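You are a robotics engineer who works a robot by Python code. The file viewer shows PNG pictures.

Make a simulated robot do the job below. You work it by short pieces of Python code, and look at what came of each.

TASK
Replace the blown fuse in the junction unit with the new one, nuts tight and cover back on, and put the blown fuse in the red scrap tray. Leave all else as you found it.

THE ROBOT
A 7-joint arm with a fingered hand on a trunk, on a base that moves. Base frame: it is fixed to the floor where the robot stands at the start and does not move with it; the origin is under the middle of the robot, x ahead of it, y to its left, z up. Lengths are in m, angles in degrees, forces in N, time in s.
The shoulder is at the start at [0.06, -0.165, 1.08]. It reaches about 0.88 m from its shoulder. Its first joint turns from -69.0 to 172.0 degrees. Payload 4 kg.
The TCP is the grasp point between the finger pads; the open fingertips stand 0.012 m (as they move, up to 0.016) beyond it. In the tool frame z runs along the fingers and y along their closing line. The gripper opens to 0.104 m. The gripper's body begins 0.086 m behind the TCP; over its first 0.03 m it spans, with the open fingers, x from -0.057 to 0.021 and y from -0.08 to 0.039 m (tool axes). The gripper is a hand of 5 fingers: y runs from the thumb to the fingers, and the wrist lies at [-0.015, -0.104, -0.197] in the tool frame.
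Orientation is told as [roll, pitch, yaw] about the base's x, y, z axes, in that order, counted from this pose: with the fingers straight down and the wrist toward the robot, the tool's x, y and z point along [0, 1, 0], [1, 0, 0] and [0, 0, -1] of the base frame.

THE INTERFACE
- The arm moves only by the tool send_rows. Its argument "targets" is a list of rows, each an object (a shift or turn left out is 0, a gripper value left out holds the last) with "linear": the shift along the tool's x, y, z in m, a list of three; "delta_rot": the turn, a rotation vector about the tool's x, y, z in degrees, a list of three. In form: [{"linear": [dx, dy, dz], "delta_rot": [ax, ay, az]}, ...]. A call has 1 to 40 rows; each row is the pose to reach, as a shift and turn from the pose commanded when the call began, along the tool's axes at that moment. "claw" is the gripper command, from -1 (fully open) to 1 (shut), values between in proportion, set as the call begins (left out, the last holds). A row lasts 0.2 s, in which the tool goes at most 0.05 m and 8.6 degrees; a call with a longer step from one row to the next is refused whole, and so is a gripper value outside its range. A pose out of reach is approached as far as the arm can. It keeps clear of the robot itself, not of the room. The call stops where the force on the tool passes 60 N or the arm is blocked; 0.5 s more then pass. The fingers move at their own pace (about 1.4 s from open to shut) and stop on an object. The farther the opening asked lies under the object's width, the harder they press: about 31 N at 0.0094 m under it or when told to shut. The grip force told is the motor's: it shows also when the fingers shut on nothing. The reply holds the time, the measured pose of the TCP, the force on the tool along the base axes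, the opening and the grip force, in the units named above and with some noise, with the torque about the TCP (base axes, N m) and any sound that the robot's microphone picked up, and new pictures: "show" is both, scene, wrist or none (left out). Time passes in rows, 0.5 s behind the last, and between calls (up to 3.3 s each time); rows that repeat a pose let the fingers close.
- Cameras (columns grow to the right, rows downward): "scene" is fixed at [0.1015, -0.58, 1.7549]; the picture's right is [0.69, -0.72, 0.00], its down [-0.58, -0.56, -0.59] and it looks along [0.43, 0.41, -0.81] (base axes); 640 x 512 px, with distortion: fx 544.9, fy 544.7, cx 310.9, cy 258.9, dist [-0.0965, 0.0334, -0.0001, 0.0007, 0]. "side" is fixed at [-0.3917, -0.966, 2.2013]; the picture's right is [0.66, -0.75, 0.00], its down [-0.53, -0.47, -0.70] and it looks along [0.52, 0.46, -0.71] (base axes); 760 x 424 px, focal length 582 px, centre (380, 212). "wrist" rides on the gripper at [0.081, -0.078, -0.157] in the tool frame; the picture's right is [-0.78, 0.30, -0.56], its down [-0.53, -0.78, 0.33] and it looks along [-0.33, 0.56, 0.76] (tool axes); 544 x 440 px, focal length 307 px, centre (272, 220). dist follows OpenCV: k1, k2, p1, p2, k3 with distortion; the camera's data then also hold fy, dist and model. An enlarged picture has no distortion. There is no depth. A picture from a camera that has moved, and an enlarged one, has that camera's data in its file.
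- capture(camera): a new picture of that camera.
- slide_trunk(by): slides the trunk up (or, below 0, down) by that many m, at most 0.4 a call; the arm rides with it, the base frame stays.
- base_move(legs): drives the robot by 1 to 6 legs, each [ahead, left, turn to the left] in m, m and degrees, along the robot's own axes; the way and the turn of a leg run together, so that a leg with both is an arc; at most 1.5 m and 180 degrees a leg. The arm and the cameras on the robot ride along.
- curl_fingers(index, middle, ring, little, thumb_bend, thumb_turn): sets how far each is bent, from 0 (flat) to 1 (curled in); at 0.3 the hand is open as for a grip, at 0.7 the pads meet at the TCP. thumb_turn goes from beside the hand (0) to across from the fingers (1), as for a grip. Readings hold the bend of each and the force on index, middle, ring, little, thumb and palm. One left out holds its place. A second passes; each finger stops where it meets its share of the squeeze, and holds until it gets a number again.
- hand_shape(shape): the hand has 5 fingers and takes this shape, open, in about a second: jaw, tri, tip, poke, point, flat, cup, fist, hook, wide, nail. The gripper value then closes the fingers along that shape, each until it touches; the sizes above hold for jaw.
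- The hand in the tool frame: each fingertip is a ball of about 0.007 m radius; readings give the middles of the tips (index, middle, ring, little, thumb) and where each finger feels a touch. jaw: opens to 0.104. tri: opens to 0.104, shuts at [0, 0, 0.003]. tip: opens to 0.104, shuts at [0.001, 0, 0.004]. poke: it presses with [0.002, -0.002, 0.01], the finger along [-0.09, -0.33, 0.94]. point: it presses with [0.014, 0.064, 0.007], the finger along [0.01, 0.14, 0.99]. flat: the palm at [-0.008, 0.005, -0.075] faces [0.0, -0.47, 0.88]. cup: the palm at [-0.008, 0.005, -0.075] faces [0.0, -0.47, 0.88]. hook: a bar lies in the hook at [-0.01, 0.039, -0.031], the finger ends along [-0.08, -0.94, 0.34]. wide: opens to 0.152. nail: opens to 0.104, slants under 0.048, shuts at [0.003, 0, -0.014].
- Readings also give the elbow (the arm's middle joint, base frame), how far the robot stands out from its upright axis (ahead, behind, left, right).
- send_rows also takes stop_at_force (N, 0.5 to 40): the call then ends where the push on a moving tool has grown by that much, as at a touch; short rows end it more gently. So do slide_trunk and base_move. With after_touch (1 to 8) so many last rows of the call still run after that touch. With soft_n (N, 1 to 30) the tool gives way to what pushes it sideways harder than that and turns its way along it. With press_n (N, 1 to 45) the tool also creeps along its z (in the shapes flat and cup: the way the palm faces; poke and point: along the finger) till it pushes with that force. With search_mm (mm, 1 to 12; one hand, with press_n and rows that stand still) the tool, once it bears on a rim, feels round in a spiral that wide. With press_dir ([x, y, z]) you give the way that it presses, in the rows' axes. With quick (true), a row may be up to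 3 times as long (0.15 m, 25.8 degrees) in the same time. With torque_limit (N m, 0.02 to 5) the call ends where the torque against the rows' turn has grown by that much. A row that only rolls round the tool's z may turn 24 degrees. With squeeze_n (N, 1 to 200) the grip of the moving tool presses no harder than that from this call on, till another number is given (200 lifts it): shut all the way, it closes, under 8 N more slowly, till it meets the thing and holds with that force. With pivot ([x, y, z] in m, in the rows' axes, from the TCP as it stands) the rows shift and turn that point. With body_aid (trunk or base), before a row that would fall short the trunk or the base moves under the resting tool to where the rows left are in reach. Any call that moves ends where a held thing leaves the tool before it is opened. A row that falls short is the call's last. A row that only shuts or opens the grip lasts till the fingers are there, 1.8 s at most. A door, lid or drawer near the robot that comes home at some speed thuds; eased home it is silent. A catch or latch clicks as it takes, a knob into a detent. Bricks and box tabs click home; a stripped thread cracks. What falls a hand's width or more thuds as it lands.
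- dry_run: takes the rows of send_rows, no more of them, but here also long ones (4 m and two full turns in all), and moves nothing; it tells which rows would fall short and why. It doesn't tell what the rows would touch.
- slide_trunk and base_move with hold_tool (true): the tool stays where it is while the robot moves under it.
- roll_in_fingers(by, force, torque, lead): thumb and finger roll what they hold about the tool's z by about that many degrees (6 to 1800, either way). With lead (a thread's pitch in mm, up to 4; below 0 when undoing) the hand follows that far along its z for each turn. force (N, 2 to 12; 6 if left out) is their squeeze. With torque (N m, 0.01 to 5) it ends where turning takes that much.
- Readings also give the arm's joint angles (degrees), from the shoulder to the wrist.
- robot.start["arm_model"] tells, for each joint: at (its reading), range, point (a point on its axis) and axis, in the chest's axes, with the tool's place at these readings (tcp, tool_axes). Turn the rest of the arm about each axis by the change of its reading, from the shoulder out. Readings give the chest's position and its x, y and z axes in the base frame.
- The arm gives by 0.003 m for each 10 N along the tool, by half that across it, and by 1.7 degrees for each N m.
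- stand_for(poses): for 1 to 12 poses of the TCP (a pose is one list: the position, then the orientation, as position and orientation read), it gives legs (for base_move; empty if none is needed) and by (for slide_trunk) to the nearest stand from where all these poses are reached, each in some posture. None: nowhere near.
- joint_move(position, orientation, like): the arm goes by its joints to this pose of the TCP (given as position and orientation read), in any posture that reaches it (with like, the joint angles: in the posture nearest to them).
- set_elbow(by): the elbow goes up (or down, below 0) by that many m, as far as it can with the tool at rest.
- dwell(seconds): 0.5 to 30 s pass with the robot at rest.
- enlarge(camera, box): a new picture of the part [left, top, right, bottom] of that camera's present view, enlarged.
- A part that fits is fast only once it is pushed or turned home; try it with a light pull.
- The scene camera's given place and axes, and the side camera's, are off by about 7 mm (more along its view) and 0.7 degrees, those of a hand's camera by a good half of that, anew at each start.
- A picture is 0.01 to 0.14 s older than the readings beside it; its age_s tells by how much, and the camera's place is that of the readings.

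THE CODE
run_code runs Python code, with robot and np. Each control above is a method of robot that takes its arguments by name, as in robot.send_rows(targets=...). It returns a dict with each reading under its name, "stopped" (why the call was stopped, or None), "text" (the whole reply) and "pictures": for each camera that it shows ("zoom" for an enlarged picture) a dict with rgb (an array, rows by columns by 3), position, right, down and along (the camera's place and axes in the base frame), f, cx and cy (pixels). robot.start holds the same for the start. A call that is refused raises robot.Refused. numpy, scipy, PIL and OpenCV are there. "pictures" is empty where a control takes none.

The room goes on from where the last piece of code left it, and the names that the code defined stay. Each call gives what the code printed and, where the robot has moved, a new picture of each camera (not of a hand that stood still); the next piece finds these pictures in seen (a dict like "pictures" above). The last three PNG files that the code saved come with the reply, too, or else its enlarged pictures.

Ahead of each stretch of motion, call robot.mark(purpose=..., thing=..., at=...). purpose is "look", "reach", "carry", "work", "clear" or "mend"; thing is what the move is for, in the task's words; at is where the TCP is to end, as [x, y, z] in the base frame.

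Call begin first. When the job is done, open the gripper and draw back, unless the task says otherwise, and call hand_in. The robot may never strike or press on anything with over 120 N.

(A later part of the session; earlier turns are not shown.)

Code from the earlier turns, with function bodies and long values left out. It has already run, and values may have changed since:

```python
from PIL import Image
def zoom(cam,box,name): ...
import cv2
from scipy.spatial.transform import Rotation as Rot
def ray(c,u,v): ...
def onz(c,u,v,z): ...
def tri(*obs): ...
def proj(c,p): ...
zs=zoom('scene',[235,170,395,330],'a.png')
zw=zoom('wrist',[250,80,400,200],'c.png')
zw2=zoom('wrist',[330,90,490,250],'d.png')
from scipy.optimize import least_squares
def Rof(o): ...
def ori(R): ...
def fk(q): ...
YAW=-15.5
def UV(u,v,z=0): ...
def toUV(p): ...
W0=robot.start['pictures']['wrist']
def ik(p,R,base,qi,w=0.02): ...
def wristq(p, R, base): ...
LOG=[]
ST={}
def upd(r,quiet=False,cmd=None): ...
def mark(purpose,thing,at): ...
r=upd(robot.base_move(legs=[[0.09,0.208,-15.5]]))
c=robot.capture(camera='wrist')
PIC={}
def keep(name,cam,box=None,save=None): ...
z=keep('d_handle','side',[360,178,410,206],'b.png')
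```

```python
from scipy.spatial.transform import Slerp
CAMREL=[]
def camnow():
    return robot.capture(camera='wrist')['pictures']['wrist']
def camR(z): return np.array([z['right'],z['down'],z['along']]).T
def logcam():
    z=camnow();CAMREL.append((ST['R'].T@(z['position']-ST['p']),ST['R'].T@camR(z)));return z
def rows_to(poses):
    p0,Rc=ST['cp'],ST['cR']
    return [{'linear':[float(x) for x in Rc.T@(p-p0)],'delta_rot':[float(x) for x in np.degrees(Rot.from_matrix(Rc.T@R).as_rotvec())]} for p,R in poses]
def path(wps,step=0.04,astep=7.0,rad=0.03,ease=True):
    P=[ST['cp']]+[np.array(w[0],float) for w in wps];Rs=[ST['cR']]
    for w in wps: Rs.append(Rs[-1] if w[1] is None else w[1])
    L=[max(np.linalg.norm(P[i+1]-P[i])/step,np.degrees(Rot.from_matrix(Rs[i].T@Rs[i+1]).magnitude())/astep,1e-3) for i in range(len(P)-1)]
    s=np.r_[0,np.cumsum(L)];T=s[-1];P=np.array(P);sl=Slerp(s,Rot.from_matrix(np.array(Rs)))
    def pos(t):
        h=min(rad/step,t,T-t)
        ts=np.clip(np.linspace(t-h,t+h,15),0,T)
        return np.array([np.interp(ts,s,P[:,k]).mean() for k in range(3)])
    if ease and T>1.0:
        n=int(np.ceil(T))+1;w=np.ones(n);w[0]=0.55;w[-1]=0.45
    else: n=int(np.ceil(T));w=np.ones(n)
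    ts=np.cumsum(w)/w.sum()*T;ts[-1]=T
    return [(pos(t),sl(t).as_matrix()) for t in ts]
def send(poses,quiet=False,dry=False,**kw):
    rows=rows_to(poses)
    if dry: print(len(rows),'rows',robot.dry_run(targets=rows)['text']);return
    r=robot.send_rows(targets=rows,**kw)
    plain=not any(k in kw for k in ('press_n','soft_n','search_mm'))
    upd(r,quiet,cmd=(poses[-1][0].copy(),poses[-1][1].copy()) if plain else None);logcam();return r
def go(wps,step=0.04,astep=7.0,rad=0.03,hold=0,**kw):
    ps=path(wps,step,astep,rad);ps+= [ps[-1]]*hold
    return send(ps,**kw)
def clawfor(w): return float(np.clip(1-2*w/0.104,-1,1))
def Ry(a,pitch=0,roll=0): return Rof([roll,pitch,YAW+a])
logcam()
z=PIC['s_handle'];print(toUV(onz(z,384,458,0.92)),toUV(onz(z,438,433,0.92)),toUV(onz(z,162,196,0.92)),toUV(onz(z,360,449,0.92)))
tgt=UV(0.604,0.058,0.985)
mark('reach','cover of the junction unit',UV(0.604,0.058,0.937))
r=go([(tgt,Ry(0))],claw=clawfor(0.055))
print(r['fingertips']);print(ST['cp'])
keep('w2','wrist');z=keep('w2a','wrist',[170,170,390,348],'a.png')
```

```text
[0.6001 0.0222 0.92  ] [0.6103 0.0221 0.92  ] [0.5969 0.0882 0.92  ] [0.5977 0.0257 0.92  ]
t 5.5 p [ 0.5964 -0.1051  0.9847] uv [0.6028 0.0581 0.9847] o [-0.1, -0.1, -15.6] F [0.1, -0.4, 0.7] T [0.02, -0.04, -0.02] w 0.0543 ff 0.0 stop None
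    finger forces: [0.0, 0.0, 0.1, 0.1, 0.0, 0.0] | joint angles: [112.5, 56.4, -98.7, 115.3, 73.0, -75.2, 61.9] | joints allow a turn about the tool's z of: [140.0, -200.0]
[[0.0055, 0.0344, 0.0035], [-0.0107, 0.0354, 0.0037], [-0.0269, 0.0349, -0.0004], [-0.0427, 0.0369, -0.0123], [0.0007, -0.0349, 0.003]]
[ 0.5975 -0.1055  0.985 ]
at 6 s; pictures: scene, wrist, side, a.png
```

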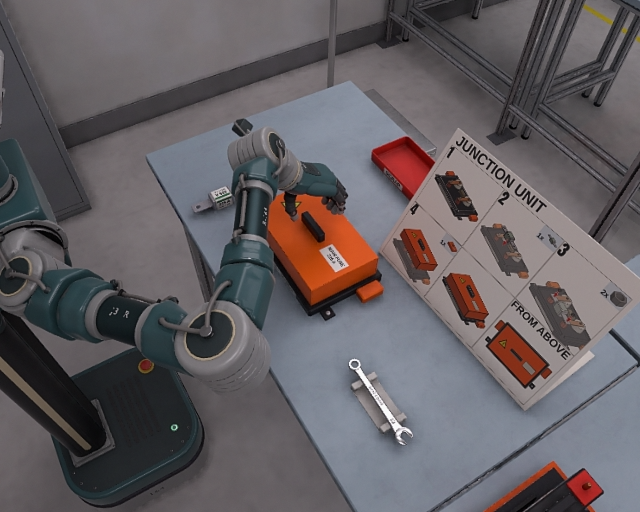

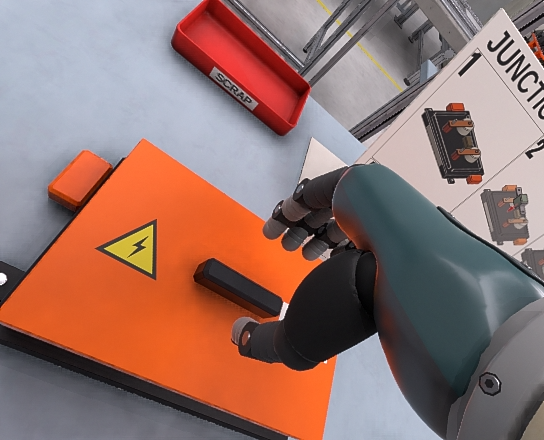

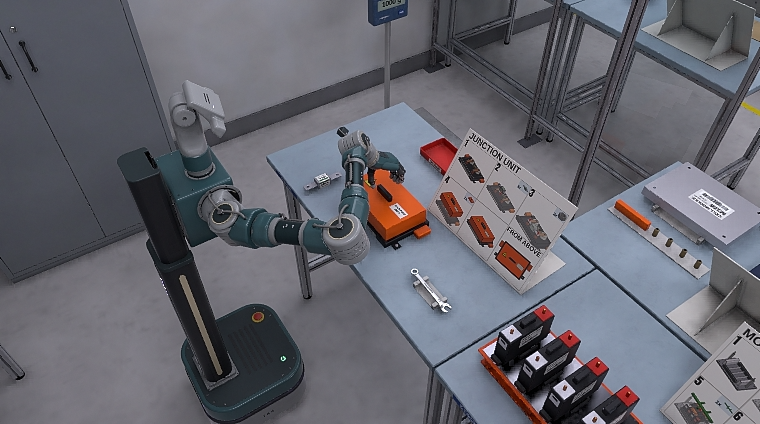

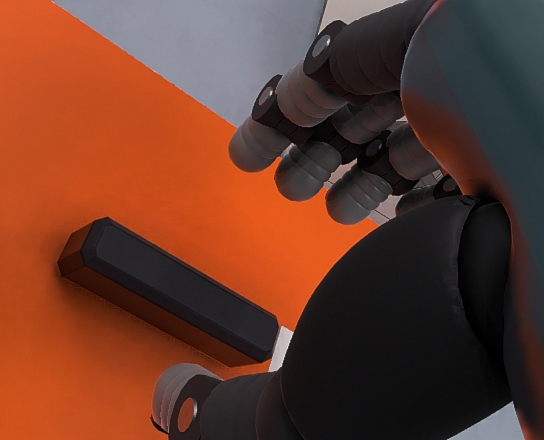

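```python
z=PIC['w2a']
for t in r['fingertips']: print(proj(z,ST['cp']+ST['cR']@np.array(t)))
print(CAMREL[-1][0], ST['cR'].T@(z['position']-ST['cp']))
zb=keep('w2b','wrist',[60,120,240,300],'a.png')
from PIL import ImageDraw
def overlay(z,pts,name,scale=1,lines=()):
    im=Image.fromarray(z['rgb']).resize((z['rgb'].shape[1]*scale,z['rgb'].shape[0]*scale),Image.LANCZOS);d=ImageDraw.Draw(im)
    for p in pts:
        u,v=proj(z,p)*scale;d.line([u-5,v,u+5,v],fill=(0,255,0));d.line([u,v-5,u,v+5],fill=(0,255,0))
    for L in lines:
        d.line([tuple(proj(z,p)*scale) for p in L],fill=(0,255,255))
    im.save(name)
hb=[UV(0.604+a,0.055+b,zz) for zz in (0.92,0.942) for a,b in((-.008,-.035),(-.008,.035),(.008,.035),(.008,-.035))]
overlay(z,hb+[ST['cp']+ST['cR']@np.array(t) for t in r['fingertips']],'b.png',2)
```

```text
[272.1887 141.007 ]
[316.3543 168.4464]
[366.8909 194.8055]
[436.9167 206.092 ]
[204.2628 392.3572]
[ 0.0828 -0.0787 -0.1551] [ 0.0833 -0.08   -0.1545]
at 6 s; pictures: a.png, b.png
```

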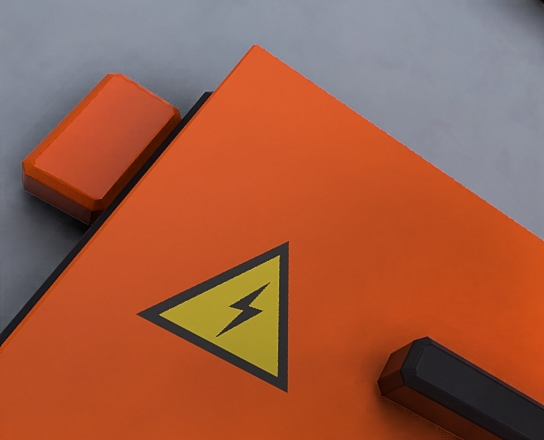

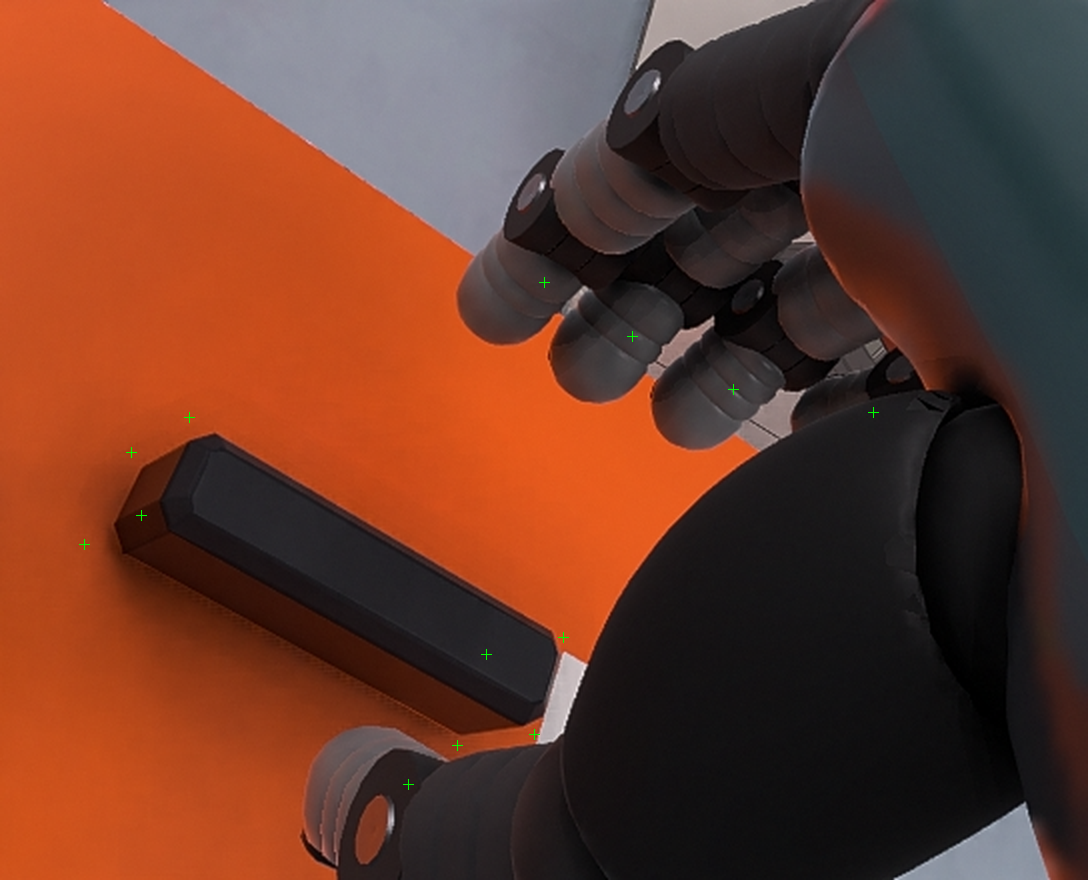

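```python
keep('w2c','wrist',[160,0,330,140],'a.png')
keep('w2d','wrist',[240,170,350,260],'b.png')
keep('w2e','wrist',[0,250,120,350],'c.png')
```

```text
at 6 s; pictures: a.png, b.png, c.png
```

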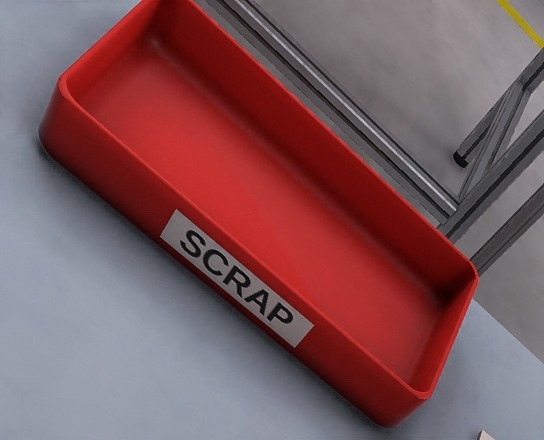

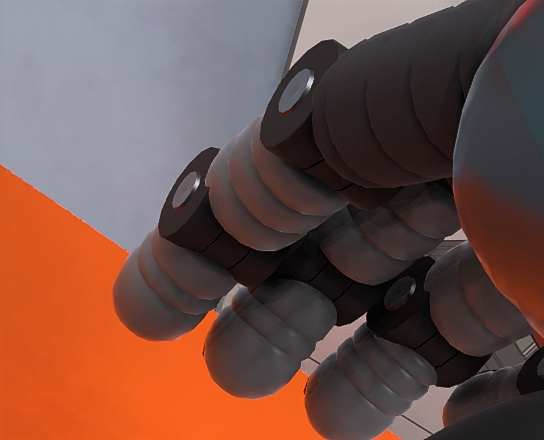

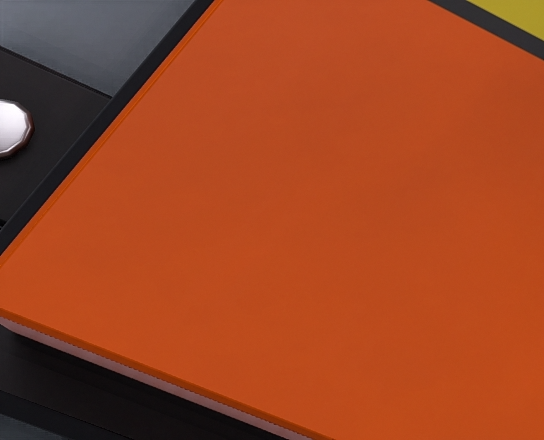

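```python
PIC['zs']=dict(zs,cam='scene')
def refine(n,u,v,w=4):
    g=cv2.cvtColor(PIC[n]['rgb'],cv2.COLOR_RGB2GRAY).astype(np.float32)
    c=cv2.cornerSubPix(g,np.array([[[u-0.5,v-0.5]]],np.float32),(w,w),(-1,-1),(3,40,0.01))[0,0]+0.5
    return tuple(c) if np.linalg.norm(c-[u,v])<2.5 else (u,v)
OBS={}
def ob(name,*L,ref=True):
    for n,u,v in L: OBS.setdefault(name,{})[n]=refine(n,u,v) if ref else (u,v)
ob('t1',('w0b',265,161),('w2b',289,241),('zs',279,101));ob('t2',('w0b',229,164),('w2b',136,314),('zs',209,102));ob('t3',('w0b',272,219),('w2b',288,393),('zs',243,146))
ob('FL',('w0b',245,73),('w1a',259,346),('w2b',254,45),('zs',319,33),ref=False)
ob('sTL',('w0b',247,21),('w1a',208,197),('w2c',176,209),('s_tray',177,288))
ob('sBL',('w0b',229,35),('w1a',190,212),('w2c',160,236),('s_tray',172,318))
ob('sTR',('w0b',295,87),('w1a',273,263),('w2c',314,325),('s_tray',283,399))
ob('sBR',('w0b',279,99),('w1a',253,276),('w2c',295,348),('s_tray',279,428))
ob('nfFar',('w0a',228,133),('s_fuse',450,190),ref=False);ob('nfNear',('w0a',104,245),('s_fuse',173,299),ref=False)
TIPOBS=[('w2d',np.array(r['fingertips'][i]),uv) for i,uv in ((0,(158,296)),(1,(250,352)),(2,(350,404)))]
CAL={'w':np.zeros(6),'s':np.zeros(6)}
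def corr(z,x=None):
    if x is None: x=CAL['w'] if z['cam']=='wrist' else CAL['s'] if z['cam']=='scene' else np.zeros(6)
    Rc=camR(z);c=dict(z);c['position']=z['position']+Rc@x[:3];Rn=Rc@Rot.from_rotvec(x[3:]).as_matrix()
    c['right'],c['down'],c['along']=Rn.T;return c
def rel():
    return np.mean([c[0] for c in CAMREL],0),Rot.from_matrix(np.array([c[1] for c in CAMREL])).mean().as_matrix()
for n in ('w0',): CAMREL.append((PIC[n]['tR'].T@(PIC[n]['position']-PIC[n]['tp']),PIC[n]['tR'].T@camR(PIC[n])))
def tcp_of(z):
    t,Rr=rel();R=camR(z)@Rr.T;R=Rot.from_matrix(R).as_matrix();return z['position']-R@t,R
PTS={}
def BA(tipw=1.0,extra=None,verbose=True):
    names=[k for k in OBS if len(OBS[k])>=2]
    X0=[tri(*[(corr(PIC[n]),*uv) for n,uv in OBS[k].items()])[0] for k in names]
    T={n:tcp_of(PIC[n]) for n,_,_ in TIPOBS}
    def f(x,det=False):
        cw,cs=x[:6],x[6:12];X=x[12:].reshape(-1,3);res=[];C={};D=[]
        def cam(n):
            if n not in C: C[n]=corr(PIC[n],cw if PIC[n]['cam']=='wrist' else cs)
            return C[n]
        for k,P in zip(names,X):
            for n,uv in OBS[k].items():
                c=cam(n);d=np.linalg.norm(P-c['position']);sg=np.hypot(0.9,c['f']*0.00015/d)
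                e=(proj(c,P)-uv);res+=list(e/sg);D.append((k,n,np.round(e*d/c['f']*1000,2)))
        for n,t,uv in TIPOBS:
            c=cam(n);p,R=T[n];e=(proj(c,p+R@t)-uv)*0.2/c['f'];res+=list(e/0.0007*tipw);D.append(('tip',n,np.round(e*1000,2)))
        res+=list(cw/np.r_[[0.003]*3,[0.006]*3])+list(cs/np.r_[0.006,0.006,0.01,[0.01]*3])
        if extra: res+=list(extra(dict(zip(names,X))))
        return D if det else np.array(res)
    s=least_squares(f,np.r_[CAL['w'],CAL['s'],np.ravel(X0)],x_scale=0.001,loss='soft_l1',f_scale=2)
    CAL['w'],CAL['s']=s.x[:6],s.x[6:12];PTS.update(dict(zip(names,s.x[12:].reshape(-1,3))))
    print('cost',round(s.cost,1),'w',CAL['w'][:3]*1000,np.degrees(CAL['w'][3:]),'s',CAL['s'][:3]*1000,np.degrees(CAL['s'][3:]))
    if verbose:
        for k in names: print(k,toUV(PTS[k]))
        print([d for d in f(s.x,True) if np.abs(d[2]).max()>0.5])
BA(0.0);BA(1.0)
```

```text
cost 8.1 w [ 1.5746  3.45   -1.7947] [-0.1597  0.2886 -0.1403] s [-0.7766  7.2788  3.2373] [ 0.24    0.0568 -0.2799]
t1 [0.6215 0.1272 0.9227]
t2 [0.5817 0.1491 0.923 ]
t3 [0.5817 0.1055 0.9229]
FL [0.6738 0.1683 0.9227]
sTL [0.8601 0.1652 0.8732]
sBL [0.86   0.1651 0.8573]
sTR [0.8602 0.0956 0.8733]
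sBR [0.8601 0.0958 0.8574]
nfFar [0.5546 0.2729 0.8652]
nfNear [0.4435 0.275  0.8648]
[('t1', 'w0b', array([ 0.19, -0.52])), ('FL', 'zs', array([-1.08, -0.01])), ('sTL', 'w1a', array([-0.19,  0.65])), ('sBL', 'w0b', array([ 0.51, -0.13])), ('sTR', 'w1a', array([-0.57,  0.11])), ('sBR', 'w0b', array([ 0.6 , -0.36])), ('sBR', 'w1a', array([-0.51, -0.03])), ('tip', 'w2d', array([ 2.03, -5.45])), ('tip', 'w2d', array([ 1.38, -5.64])), ('tip', 'w2d', array([ 1.27, -5.63]))]
cost 11.7 w [ 2.6197 -2.1081 -3.6962] [-0.0375  0.4137  0.0461] s [0.1871 4.7184 5.1835] [ 0.4612  0.1124 -0.2961]
t1 [0.6255 0.13   0.9278]
t2 [0.5859 0.1519 0.9279]
t3 [0.5858 0.1084 0.9277]
FL [0.6775 0.1709 0.9282]
sTL [0.8633 0.1675 0.8797]
sBL [0.8632 0.1675 0.8638]
sTR [0.8633 0.0981 0.8797]
sBR [0.8632 0.0983 0.8638]
nfFar [0.5593 0.2761 0.87  ]
nfNear [0.4484 0.2785 0.8689]
[('t1', 'w0b', array([ 0.17, -0.55])), ('FL', 'w0b', array([0.34, 0.53])), ('FL', 'w1a', array([-0.45, -0.68])), ('FL', 'zs', array([-1.15, -0.05])), ('sTL', 'w0b', array([0.63, 0.59])), ('sTL', 'w1a', array([-0.25,  0.61])), ('sBL', 'w0b', array([0.82, 0.2 ])), ('sTR', 'w0b', array([0.61, 0.14])), ('sTR', 'w1a', array([-0.75,  0.  ])), ('sBR', 'w0b', array([ 0.83, -0.23])), ('sBR', 'w1a', array([-0.66, -0.16])), ('tip', 'w2d', array([0.6 , 0.15]))]
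at 6 s; pictures: none, as the robot has not moved
```

```python
z=corr(PIC['zs']);C=[toUV(onz(z,*p,0.928)) for p in [(319,33),(119,117),(311,384),(521,280)]];print(C,np.mean(C,0))
z=corr(PIC['s_handle']);print([toUV(onz(z,*p,0.928)) for p in [(384,458),(438,433),(162,196),(360,449)]])
hc=np.mean(C,0)
r=go([(UV(hc[0],hc[1]+0.002,0.955),Ry(0))],step=0.03,quiet=True)
keep('w3','wrist');keep('w3a','wrist',[30,120,250,300]);keep('w3c','wrist',[160,0,330,140])
r=go([(UV(hc[0],hc[1]+0.002,0.929),Ry(0))],step=0.004,stop_at_force=2.5)
print(r['fingertips'],tcp_of(camnow())[0])
keep('w4a','wrist',[170,170,390,348],'a.png')
```

```text
[array([0.6786, 0.1703, 0.928 ]), array([0.5305, 0.1697, 0.928 ]), array([ 0.5328, -0.0669,  0.928 ]), array([ 0.6776, -0.0659,  0.928 ])] [0.6049 0.0518 0.928 ]
[array([0.6009, 0.0199, 0.928 ]), array([0.611 , 0.0199, 0.928 ]), array([0.5976, 0.0853, 0.928 ]), array([0.5985, 0.0234, 0.928 ])]
t 8.6 p [ 0.5974 -0.109   0.9369] uv [0.6048 0.0546 0.9369] o [-0.1, -0.1, -15.6] F [-0.1, -0.7, 0.1] T [0.02, -0.03, 0.03] w 0.0548 ff 0.1 stop stopped in row 8: the force on the tool changed by as much as was asked; the commanded pose now lies on the row's line, as far along as the tool got
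    finger forces: [0.3, 0.0, 0.0, 0.1, 0.0, 0.1] | touch: [[0.0104, 0.037, 0.0114], -, -, -, -] | joint angles: [108.8, 57.5, -102.4, 116.9, 67.3, -70.8, 64.7] | joints allow a turn about the tool's z of: [140.0, -210.0] | stopped in row 8: the force on the tool changed by as much as was asked; the commanded pose now lies on the row's line, as far along as the tool got
[[0.0055, 0.0344, 0.0035], [-0.0107, 0.0354, 0.0037], [-0.0269, 0.0349, -0.0004], [-0.0427, 0.0369, -0.0123], [0.0007, -0.0349, 0.003]] [ 0.5974 -0.1088  0.9376]
at 9 s; pictures: scene, wrist, side, a.png
```

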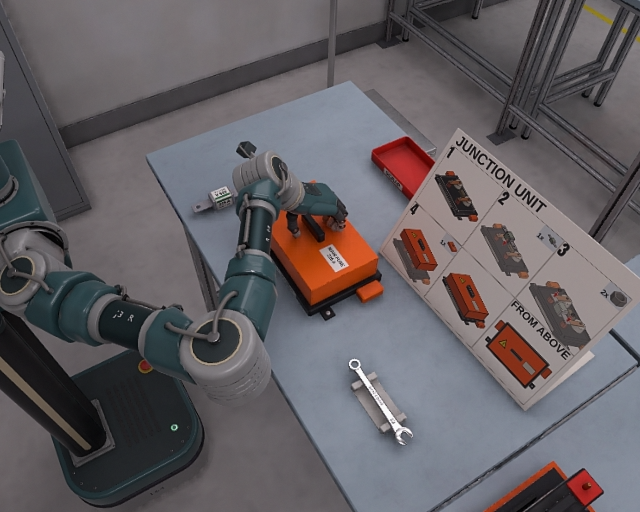

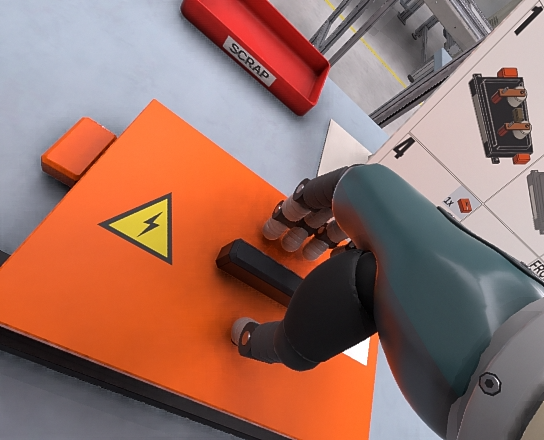

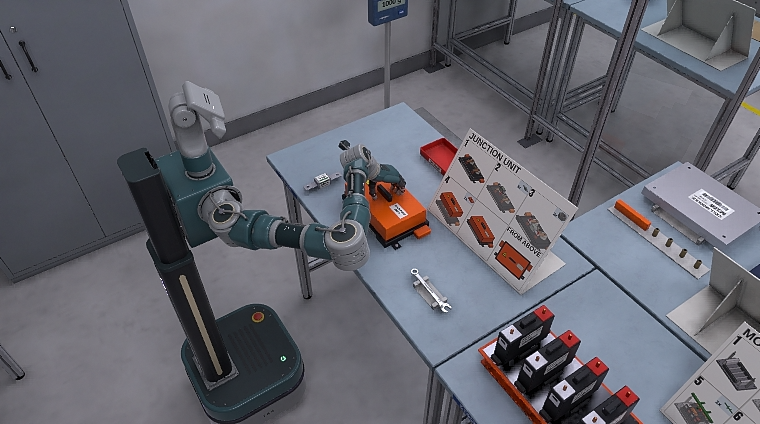

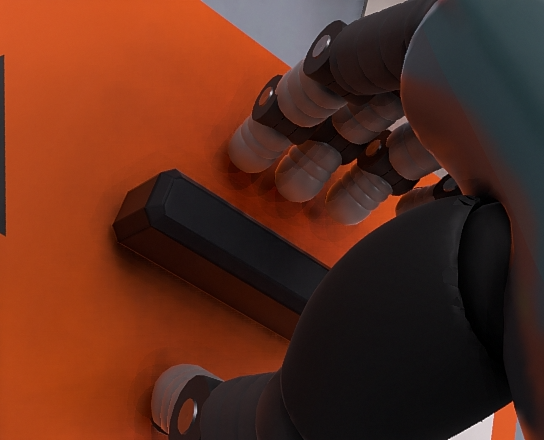

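```python
keep('w4','wrist');keep('w4b','wrist',[30,80,230,280]);keep('w4c','wrist',[170,0,340,140])
COVER_TOP=0.9258
g=UV(hc[0],hc[1]+0.002,0.9405)
r=send([(g,Ry(0))]*5,claw=1.0)
print(r['fingertips'],r['bend'])
COVER_GRIP=tcp_of(camnow());print(COVER_GRIP[0])
keep('w5','wrist');keep('w5a','wrist',[170,170,390,348],'a.png');keep('w5b','wrist',[30,80,230,280])
```

```text
t 10.1 p [ 0.5965 -0.1092  0.9409] uv [0.604  0.0542 0.9409] o [-0.1, -0.1, -15.6] F [1.1, -0.2, 0.2] T [0.0, 0.01, 0.01] w 0.0196 ff 0.1 stop None
    mean force: [0.16, 0.07, -0.02] | finger forces: [0.7, 0.6, 0.3, 0.0, 0.1, 0.0] | touch: [[0.006, 0.0086, 0.0046], [-0.0115, 0.0085, 0.0036], -, -, -] | joint angles: [109.1, 57.6, -102.1, 116.8, 67.8, -71.1, 64.3] | joints allow a turn about the tool's z of: [130.0, -210.0]
[[0.0059, 0.0151, 0.0046], [-0.0105, 0.0151, 0.0038], [-0.027, 0.0147, 0.0001], [-0.0426, 0.0162, -0.0126], [-0.0008, -0.0198, 0.0035]] [0.64, 0.64, 0.64, 0.65, 0.6, 1.0]
[ 0.5964 -0.1107  0.9407]
at 10 s; pictures: scene, wrist, side, a.png
```

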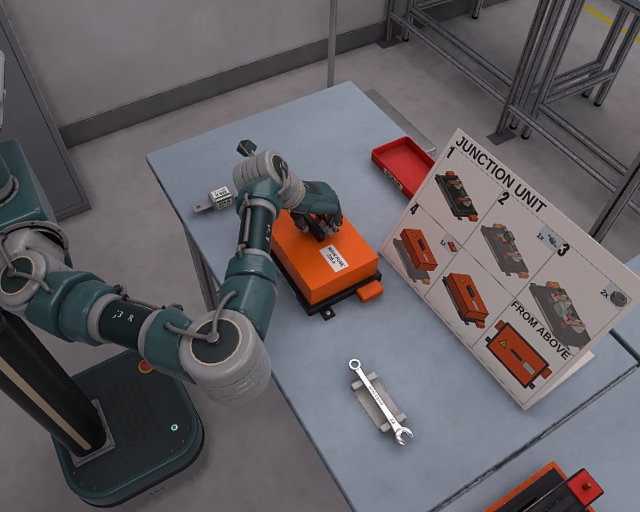

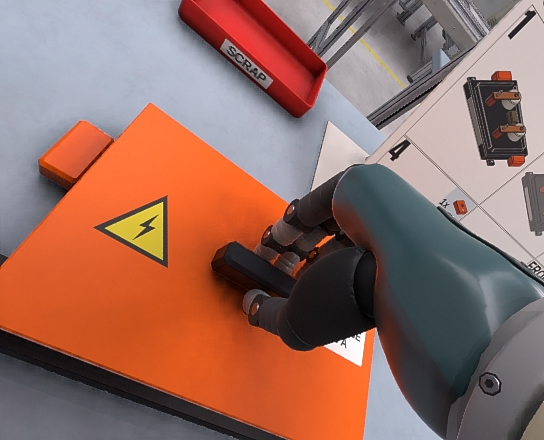

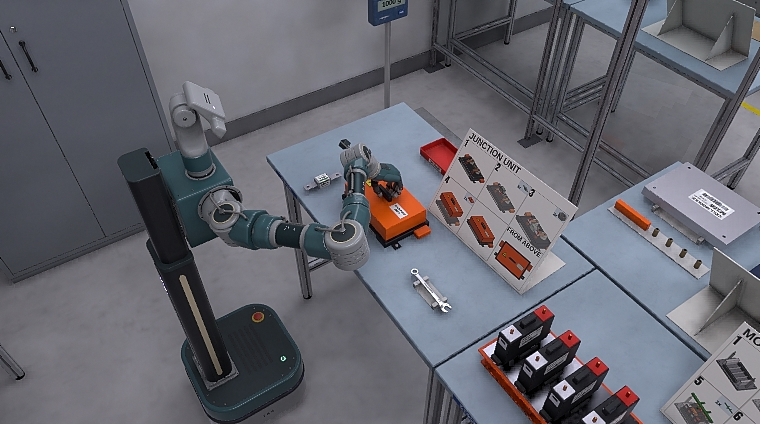

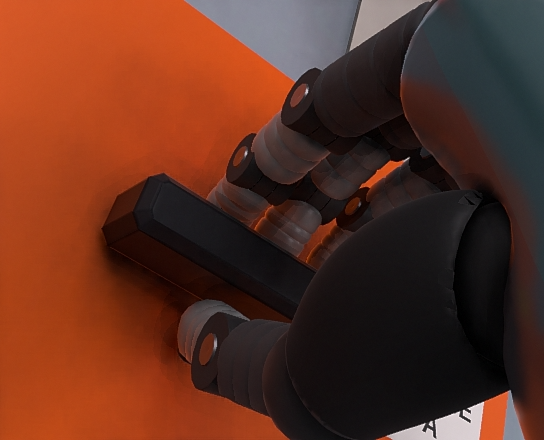

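```python
r=send([(g,Ry(0))]*2)
print(r['fingertips'],r['bend'])
COVER_G=g.copy();keep('w6','wrist');keep('w6b','wrist',[30,80,230,280])
if r['finger_force']>10:
    mark('carry','cover of the junction unit',UV(0.67,0.39,0.885))
    r=send([(g+[0,0,dz],Ry(0)) for dz in (0.002,0.005,0.009,0.014,0.02,0.03,0.045,0.06,0.07,0.075)])
    print(r['fingertips'])
```

```text
t 11.2 p [ 0.5967 -0.1096  0.9407] uv [0.6043 0.0538 0.9407] o [-0.1, -0.1, -15.4] F [2.3, -1.4, 0.9] T [0.01, -0.1, 0.04] w 0.0084 ff 31.2 stop None
    mean force: [1.53, -0.42, -0.02] | finger forces: [18.7, 8.2, 4.4, 0.0, 28.6, 0.1] | touch: [[0.0067, 0.008, 0.0044], [-0.01, 0.008, 0.0042], [-0.0273, 0.0075, 0.0006], -, [0.0002, -0.009, 0.0024]] | joint angles: [109.1, 57.8, -102.1, 116.9, 67.7, -70.9, 64.1] | joints allow a turn about the tool's z of: [130.0, -210.0]
[[0.0068, 0.013, 0.005], [-0.0097, 0.0133, 0.0042], [-0.0269, 0.0131, -0.0002], [-0.0435, 0.0071, -0.0119], [-0.0009, -0.012, 0.0022]] [0.65, 0.66, 0.66, 0.71, 0.65, 1.0]
t 13.6 p [ 0.5957 -0.1096  1.0149] uv [0.6033 0.0536 1.0149] o [0.0, 0.0, -15.5] F [-0.6, 0.2, -2.7] T [-0.01, 0.02, 0.04] w 0.0074 ff 31.1 stop None
    finger forces: [18.5, 7.0, 3.5, 0.1, 29.0, 0.0] | touch: [[0.0084, 0.008, 0.0041], [-0.0102, 0.0068, 0.0049], [-0.0269, 0.0068, 0.0021], -, [0.0014, -0.0076, 0.003]] | joint angles: [116.2, 56.2, -97.8, 113.0, 77.4, -77.2, 58.7] | joints allow a turn about the tool's z of: [140.0, -190.0] | heard: pop
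[[0.0068, 0.013, 0.005], [-0.0092, 0.0118, 0.0039], [-0.0269, 0.0106, -0.0008], [-0.0435, 0.0071, -0.0119], [0.001, -0.0132, 0.002]]
at 14 s; pictures: scene, wrist, side, 076_zoom.png
```

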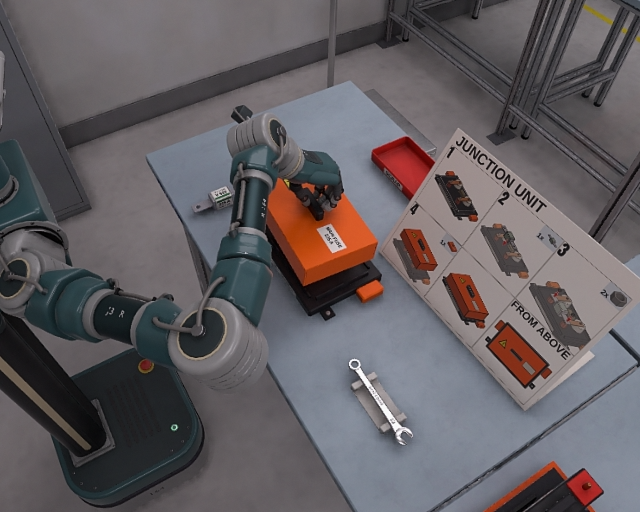

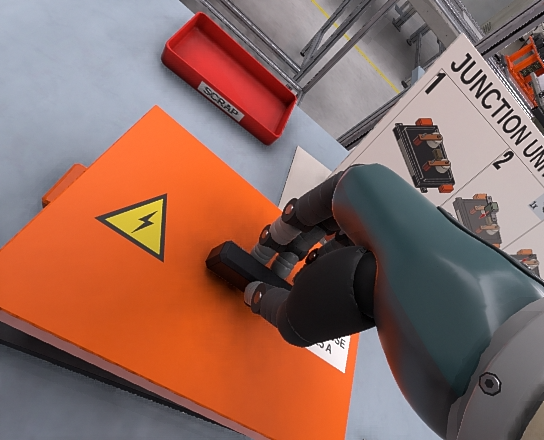

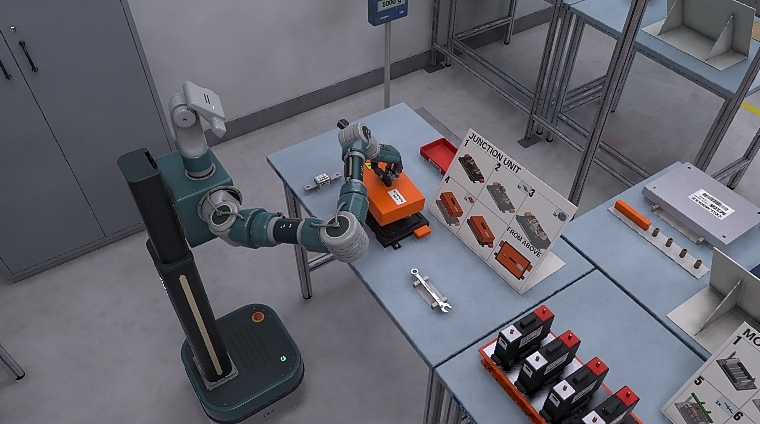

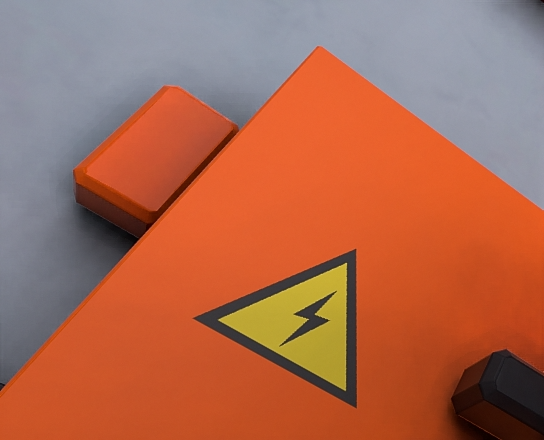

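```python
keep('w7','wrist');keep('w7b','wrist',[30,80,230,280])
PARK=UV(0.69,0.385,0)
mark('carry','cover of the junction unit',PARK+[0,0,0.925])
go([(UV(0.675,0.33,1.02),Ry(0)),(PARK+[0,0,0.99],Ry(0)),(PARK+[0,0,0.945],Ry(0))],step=0.035,rad=0.025)
keep('w8','wrist')
r=go([(PARK+[0,0,0.912],Ry(0))],step=0.005,stop_at_force=4)
keep('s_in','scene',[255,195,385,299],'a.png')
```

```text
t 16.7 p [0.7663 0.1858 0.9472] uv [0.6888 0.3838 0.9472] o [0.0, -0.1, -15.5] F [0.4, -0.8, -1.9] T [0.02, -0.03, 0.0] w 0.0074 ff 31.6 stop None
    finger forces: [18.4, 7.4, 3.0, 0.0, 29.0, 0.0] | touch: [[0.0079, 0.0087, 0.0043], [-0.01, 0.0069, 0.0045], [-0.027, 0.006, 0.0018], -, [0.001, -0.0079, 0.0031]] | joint angles: [104.5, 0.2, -99.4, 71.5, 70.7, -74.7, 76.0] | joints allow a turn about the tool's z of: [50.0, -100.0]
t 18.4 p [0.7662 0.1883 0.9277] uv [0.688  0.3862 0.9277] o [-0.2, -0.3, -15.5] F [-0.5, 0.7, -0.2] T [-0.11, -0.03, 0.01] w 0.0076 ff 31.1 stop stopped in row 6: the force on the tool changed by as much as was asked; the commanded pose now lies on the row's line, as far along as the tool got
    finger forces: [18.4, 8.1, 2.9, 0.0, 29.0, 0.0] | touch: [[0.006, 0.0079, 0.0047], [-0.0095, 0.0078, 0.0035], [-0.0273, 0.0052, 0.0], -, [0.0007, -0.0078, 0.0021]] | joint angles: [103.6, -0.1, -101.3, 72.0, 69.8, -73.2, 77.7] | joints allow a turn about the tool's z of: [50.0, -110.0] | stopped in row 6: the force on the tool changed by as much as was asked; the commanded pose now lies on the row's line, as far along as the tool got
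at 18 s; pictures: scene, wrist, side, a.png
```

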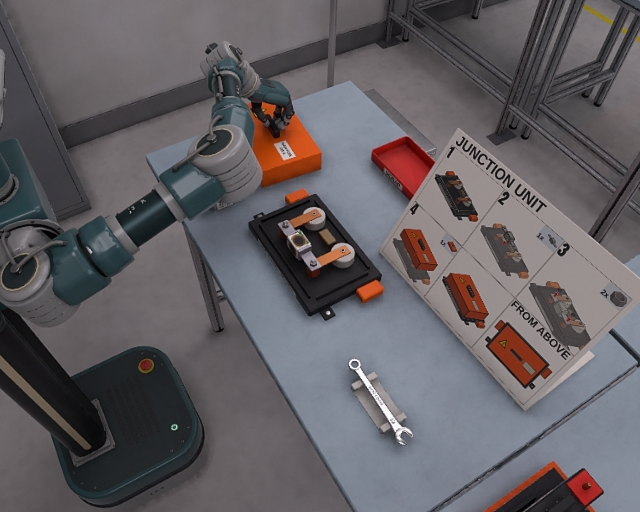

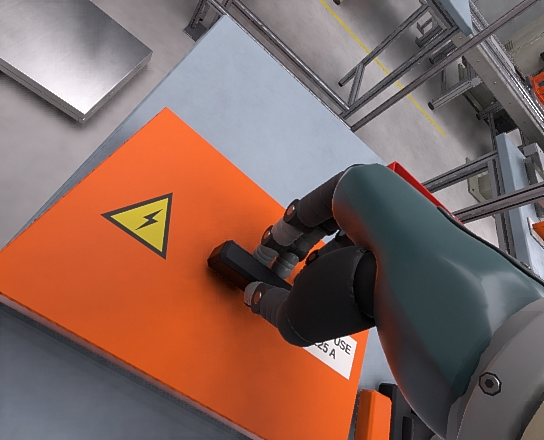

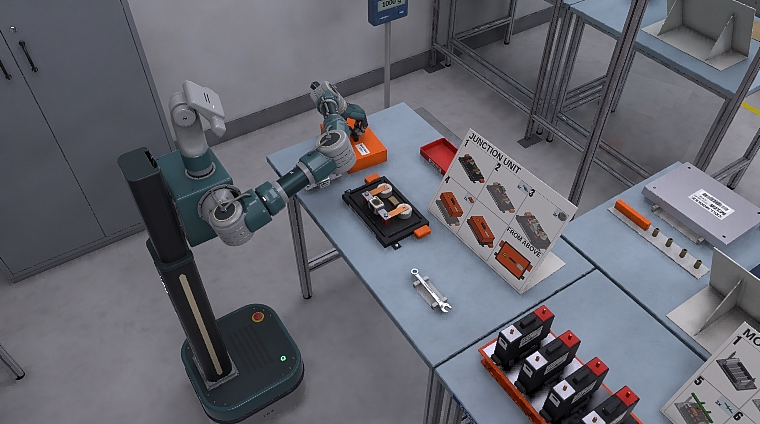

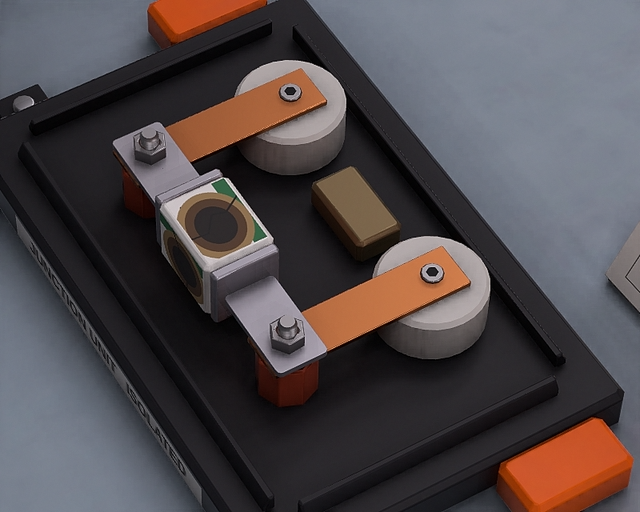

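```python
keep('s_nutL','scene',[268,207,321,249],'a.png');keep('s_nutR','scene',[287,240,340,282],'b.png');keep('s_base','scene',[235,180,395,330],'c.png')
z=corr(PIC['s_in'])
for zz in (0.89,0.895,0.9): print(toUV(onz(z,149,133,zz+0.012)),toUV(onz(z,287,321,zz+0.012)))
```

```text
[0.5788 0.1195 0.902 ] [0.5788 0.0066 0.902 ]
[0.5768 0.1157 0.907 ] [0.5769 0.0035 0.907 ]
[0.5749 0.1118 0.912 ] [0.575  0.0003 0.912 ]
at 18 s; pictures: a.png, b.png, c.png
```

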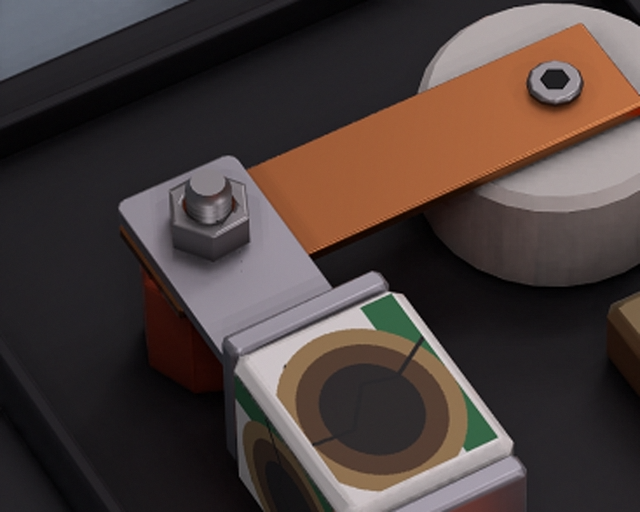

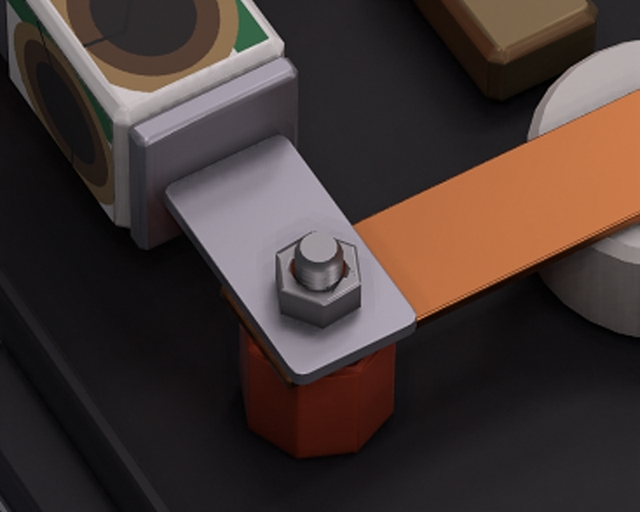

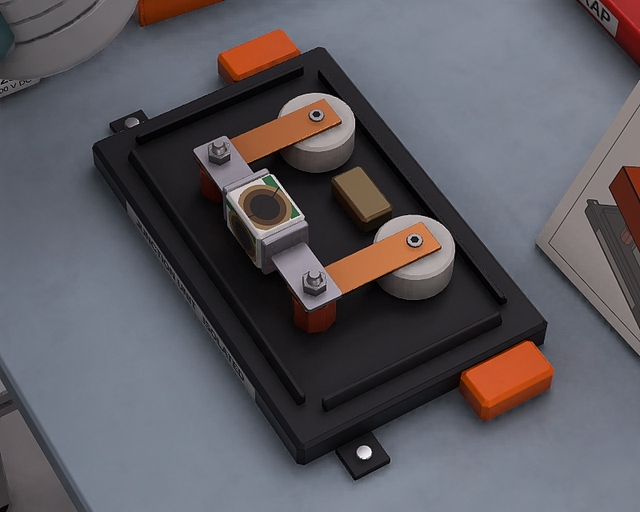

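```python
p=ST['cp'].copy()
PARKP=PARK+[0,0,p[2]-0.002]
r=send([(PARKP,Ry(0))]*2,quiet=False)
mark('clear','cover of the junction unit',PARK+[0,0,0.98])
r=send([(PARKP,Ry(0))]*3,claw=clawfor(0.05))
keep('w9','wrist');keep('w9b','wrist',[30,80,230,280])
```

```text
t 19.0 p [0.7683 0.1859 0.927 ] uv [0.6907 0.3845 0.927 ] o [0.0, 0.2, -15.3] F [-0.3, 0.0, 0.7] T [-0.09, -0.06, -0.02] w 0.0076 ff 31.2 stop None
    finger forces: [18.2, 8.0, 2.6, 0.1, 29.5, 0.0] | touch: [[0.006, 0.0082, 0.0047], [-0.0091, 0.0071, 0.0039], [-0.0271, 0.0051, 0.0001], -, [0.0015, -0.0079, 0.0023]] | joint angles: [103.4, 0.0, -101.1, 71.4, 70.2, -72.9, 76.9] | joints allow a turn about the tool's z of: [50.0, -100.0]
t 21.0 p [0.7664 0.1852 0.9253] uv [0.689  0.3833 0.9253] o [0.1, 0.3, -15.4] F [-0.4, 0.4, 0.1] T [-0.02, 0.02, 0.01] w 0.0496 ff 0.1 stop None
    mean force: [0.21, 0.2, 0.71] | finger forces: [0.0, 0.0, 0.0, 0.1, 0.0, 0.0] | joint angles: [103.2, 0.2, -101.1, 71.6, 70.1, -72.9, 77.0] | joints allow a turn about the tool's z of: [50.0, -100.0]
at 21 s; pictures: scene, wrist, side, 097_zoom.png
```

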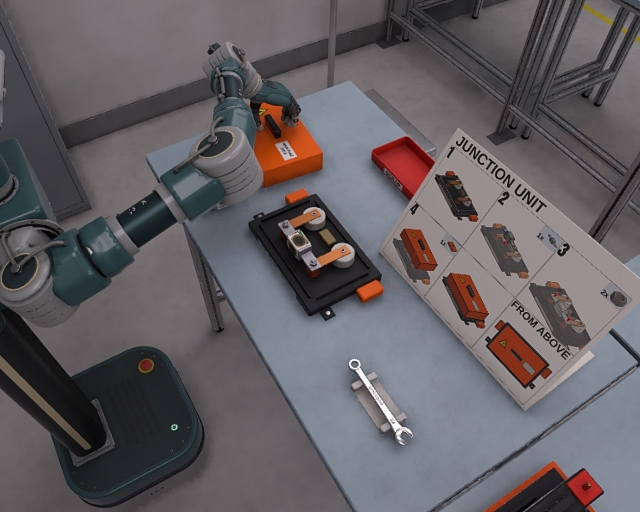

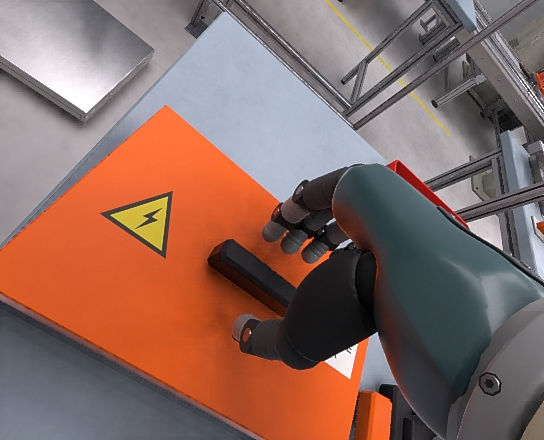

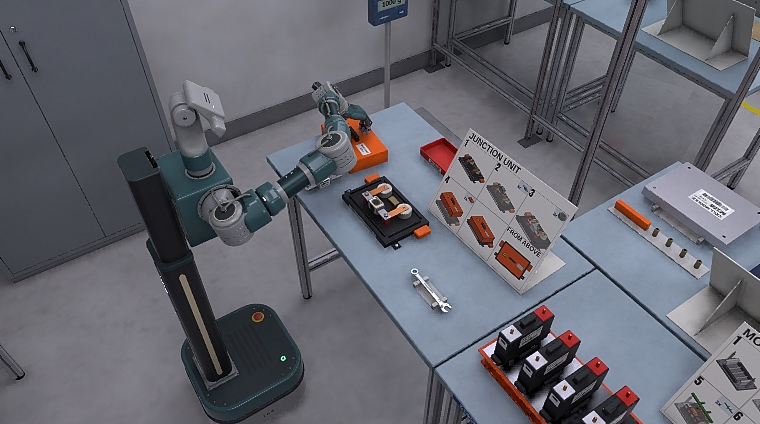

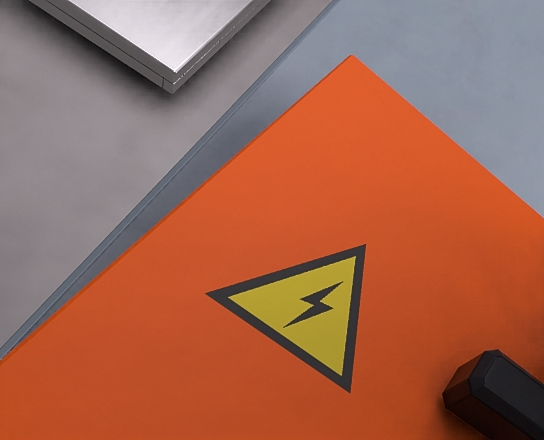

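```python
z=corr(PIC['s_span']);print([toUV(onz(z,*p,0.872)) for p in [(190,71),(447,438)]])
mark('reach','spanner',UV(0.53,-0.30,0.875))
go([(PARK+[0,0,0.985],Ry(0)),(UV(0.60,0.0,0.975),Ry(0))],step=0.04,rad=0.03,claw=clawfor(0.04))
keep('w10','wrist')
zc=corr(PIC['w10'])
def around(name,p,half=45,save=None,cam='wrist'):
    c=corr(dict(robot.capture(camera=cam)['pictures'][cam],cam=cam));u,v=proj(c,p)
    H,W=c['rgb'].shape[:2];hv=half*H/W
    u=np.clip(u,half,W-half);v=np.clip(v,hv,H-hv)
    return keep(name,cam,[u-half,v-hv,u+half,v+hv],save)
around('w10L',UV(0.576,0.11,0.905),46,'a.png');around('w10R',UV(0.576,0.0,0.905),46,'b.png');around('w10m',UV(0.61,0.06,0.9),130,'c.png')
```

```text
[array([ 0.5374, -0.2075,  0.872 ]), array([ 0.5383, -0.3582,  0.872 ])]
t 24.1 p [ 0.5786 -0.1635  0.9725] uv [ 0.6013 -0.0029  0.9725] o [0.4, 0.2, -15.3] F [-0.3, -0.1, -0.4] T [0.0, -0.02, 0.01] w 0.0399 ff 0.1 stop None
    finger forces: [0.0, 0.0, 0.0, 0.0, 0.0, 0.1] | joint angles: [112.5, 65.1, -100.8, 114.3, 74.1, -71.1, 52.6] | joints allow a turn about the tool's z of: [150.0, -190.0]
at 24 s; pictures: scene, wrist, side, a.png, b.png, c.png
```

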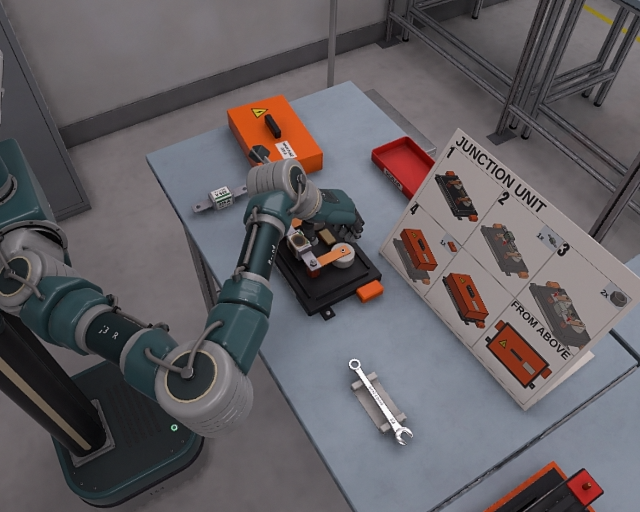

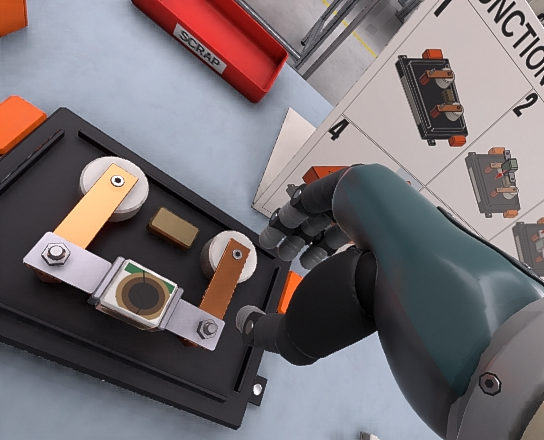

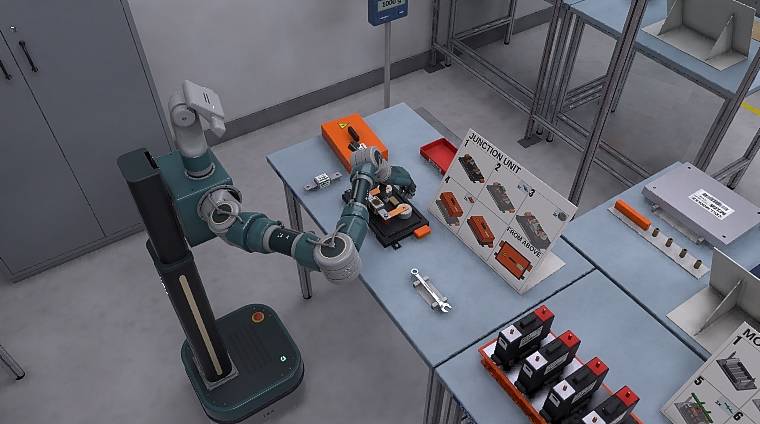

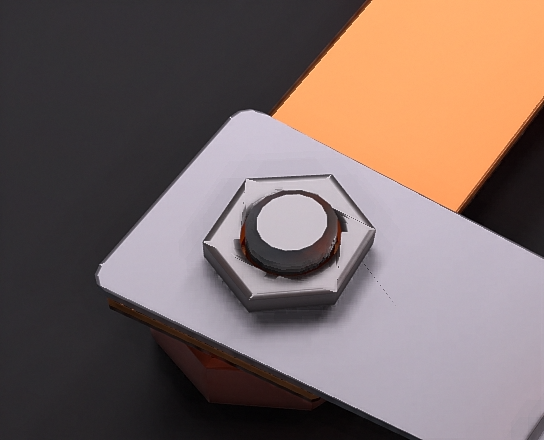

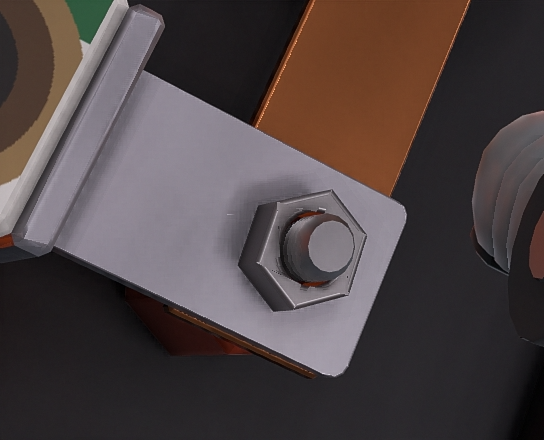

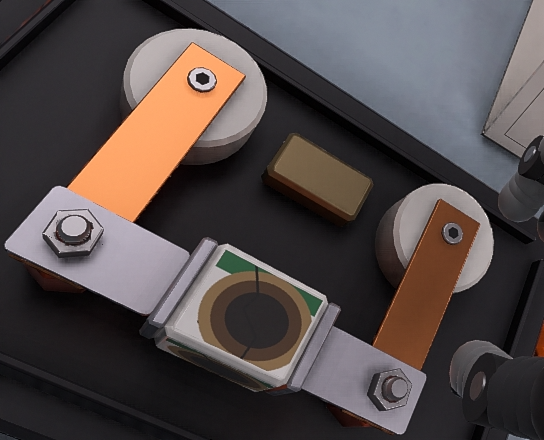

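```python
print(tcp_of(PIC['w10'])[0],ST['cp'])
keep('w11','wrist');print(tcp_of(PIC['w11'])[0],ori(tcp_of(PIC['w11'])[1]))
around('w11L',UV(0.576,0.11,0.905),46);around('w11R',UV(0.576,0.0,0.905),46);around('w11m',UV(0.61,0.06,0.9),130)
keep('w11bl','wrist',[72,143,164,218]);keep('w11br','wrist',[190,217,282,292]);keep('w11bolt','wrist',[212,352,304,427]);keep('w11tr','wrist',[140,0,270,105])
def sheet(names,out,cols=2):
    ims=[Image.fromarray(PIC[n]['rgb']) for n in names];w=max(i.width for i in ims);h=max(i.height for i in ims)
    S=Image.new('RGB',(w*cols,h*((len(ims)+cols-1)//cols)))
    for k,i in enumerate(ims): S.paste(i,(w*(k%cols),h*(k//cols)))
    S.save(out)
sheet(['w11L','w11R'],'a.png');sheet(['w11bl','w11br'],'b.png');sheet(['w11bolt','w11tr'],'c.png')
```

```text
[ 0.5799 -0.1637  0.9727] [ 0.5782 -0.1603  0.975 ]
[ 0.5799 -0.1637  0.9727] [  0.3555   0.2679 -15.3431]
at 24 s; pictures: a.png, b.png, c.png
```

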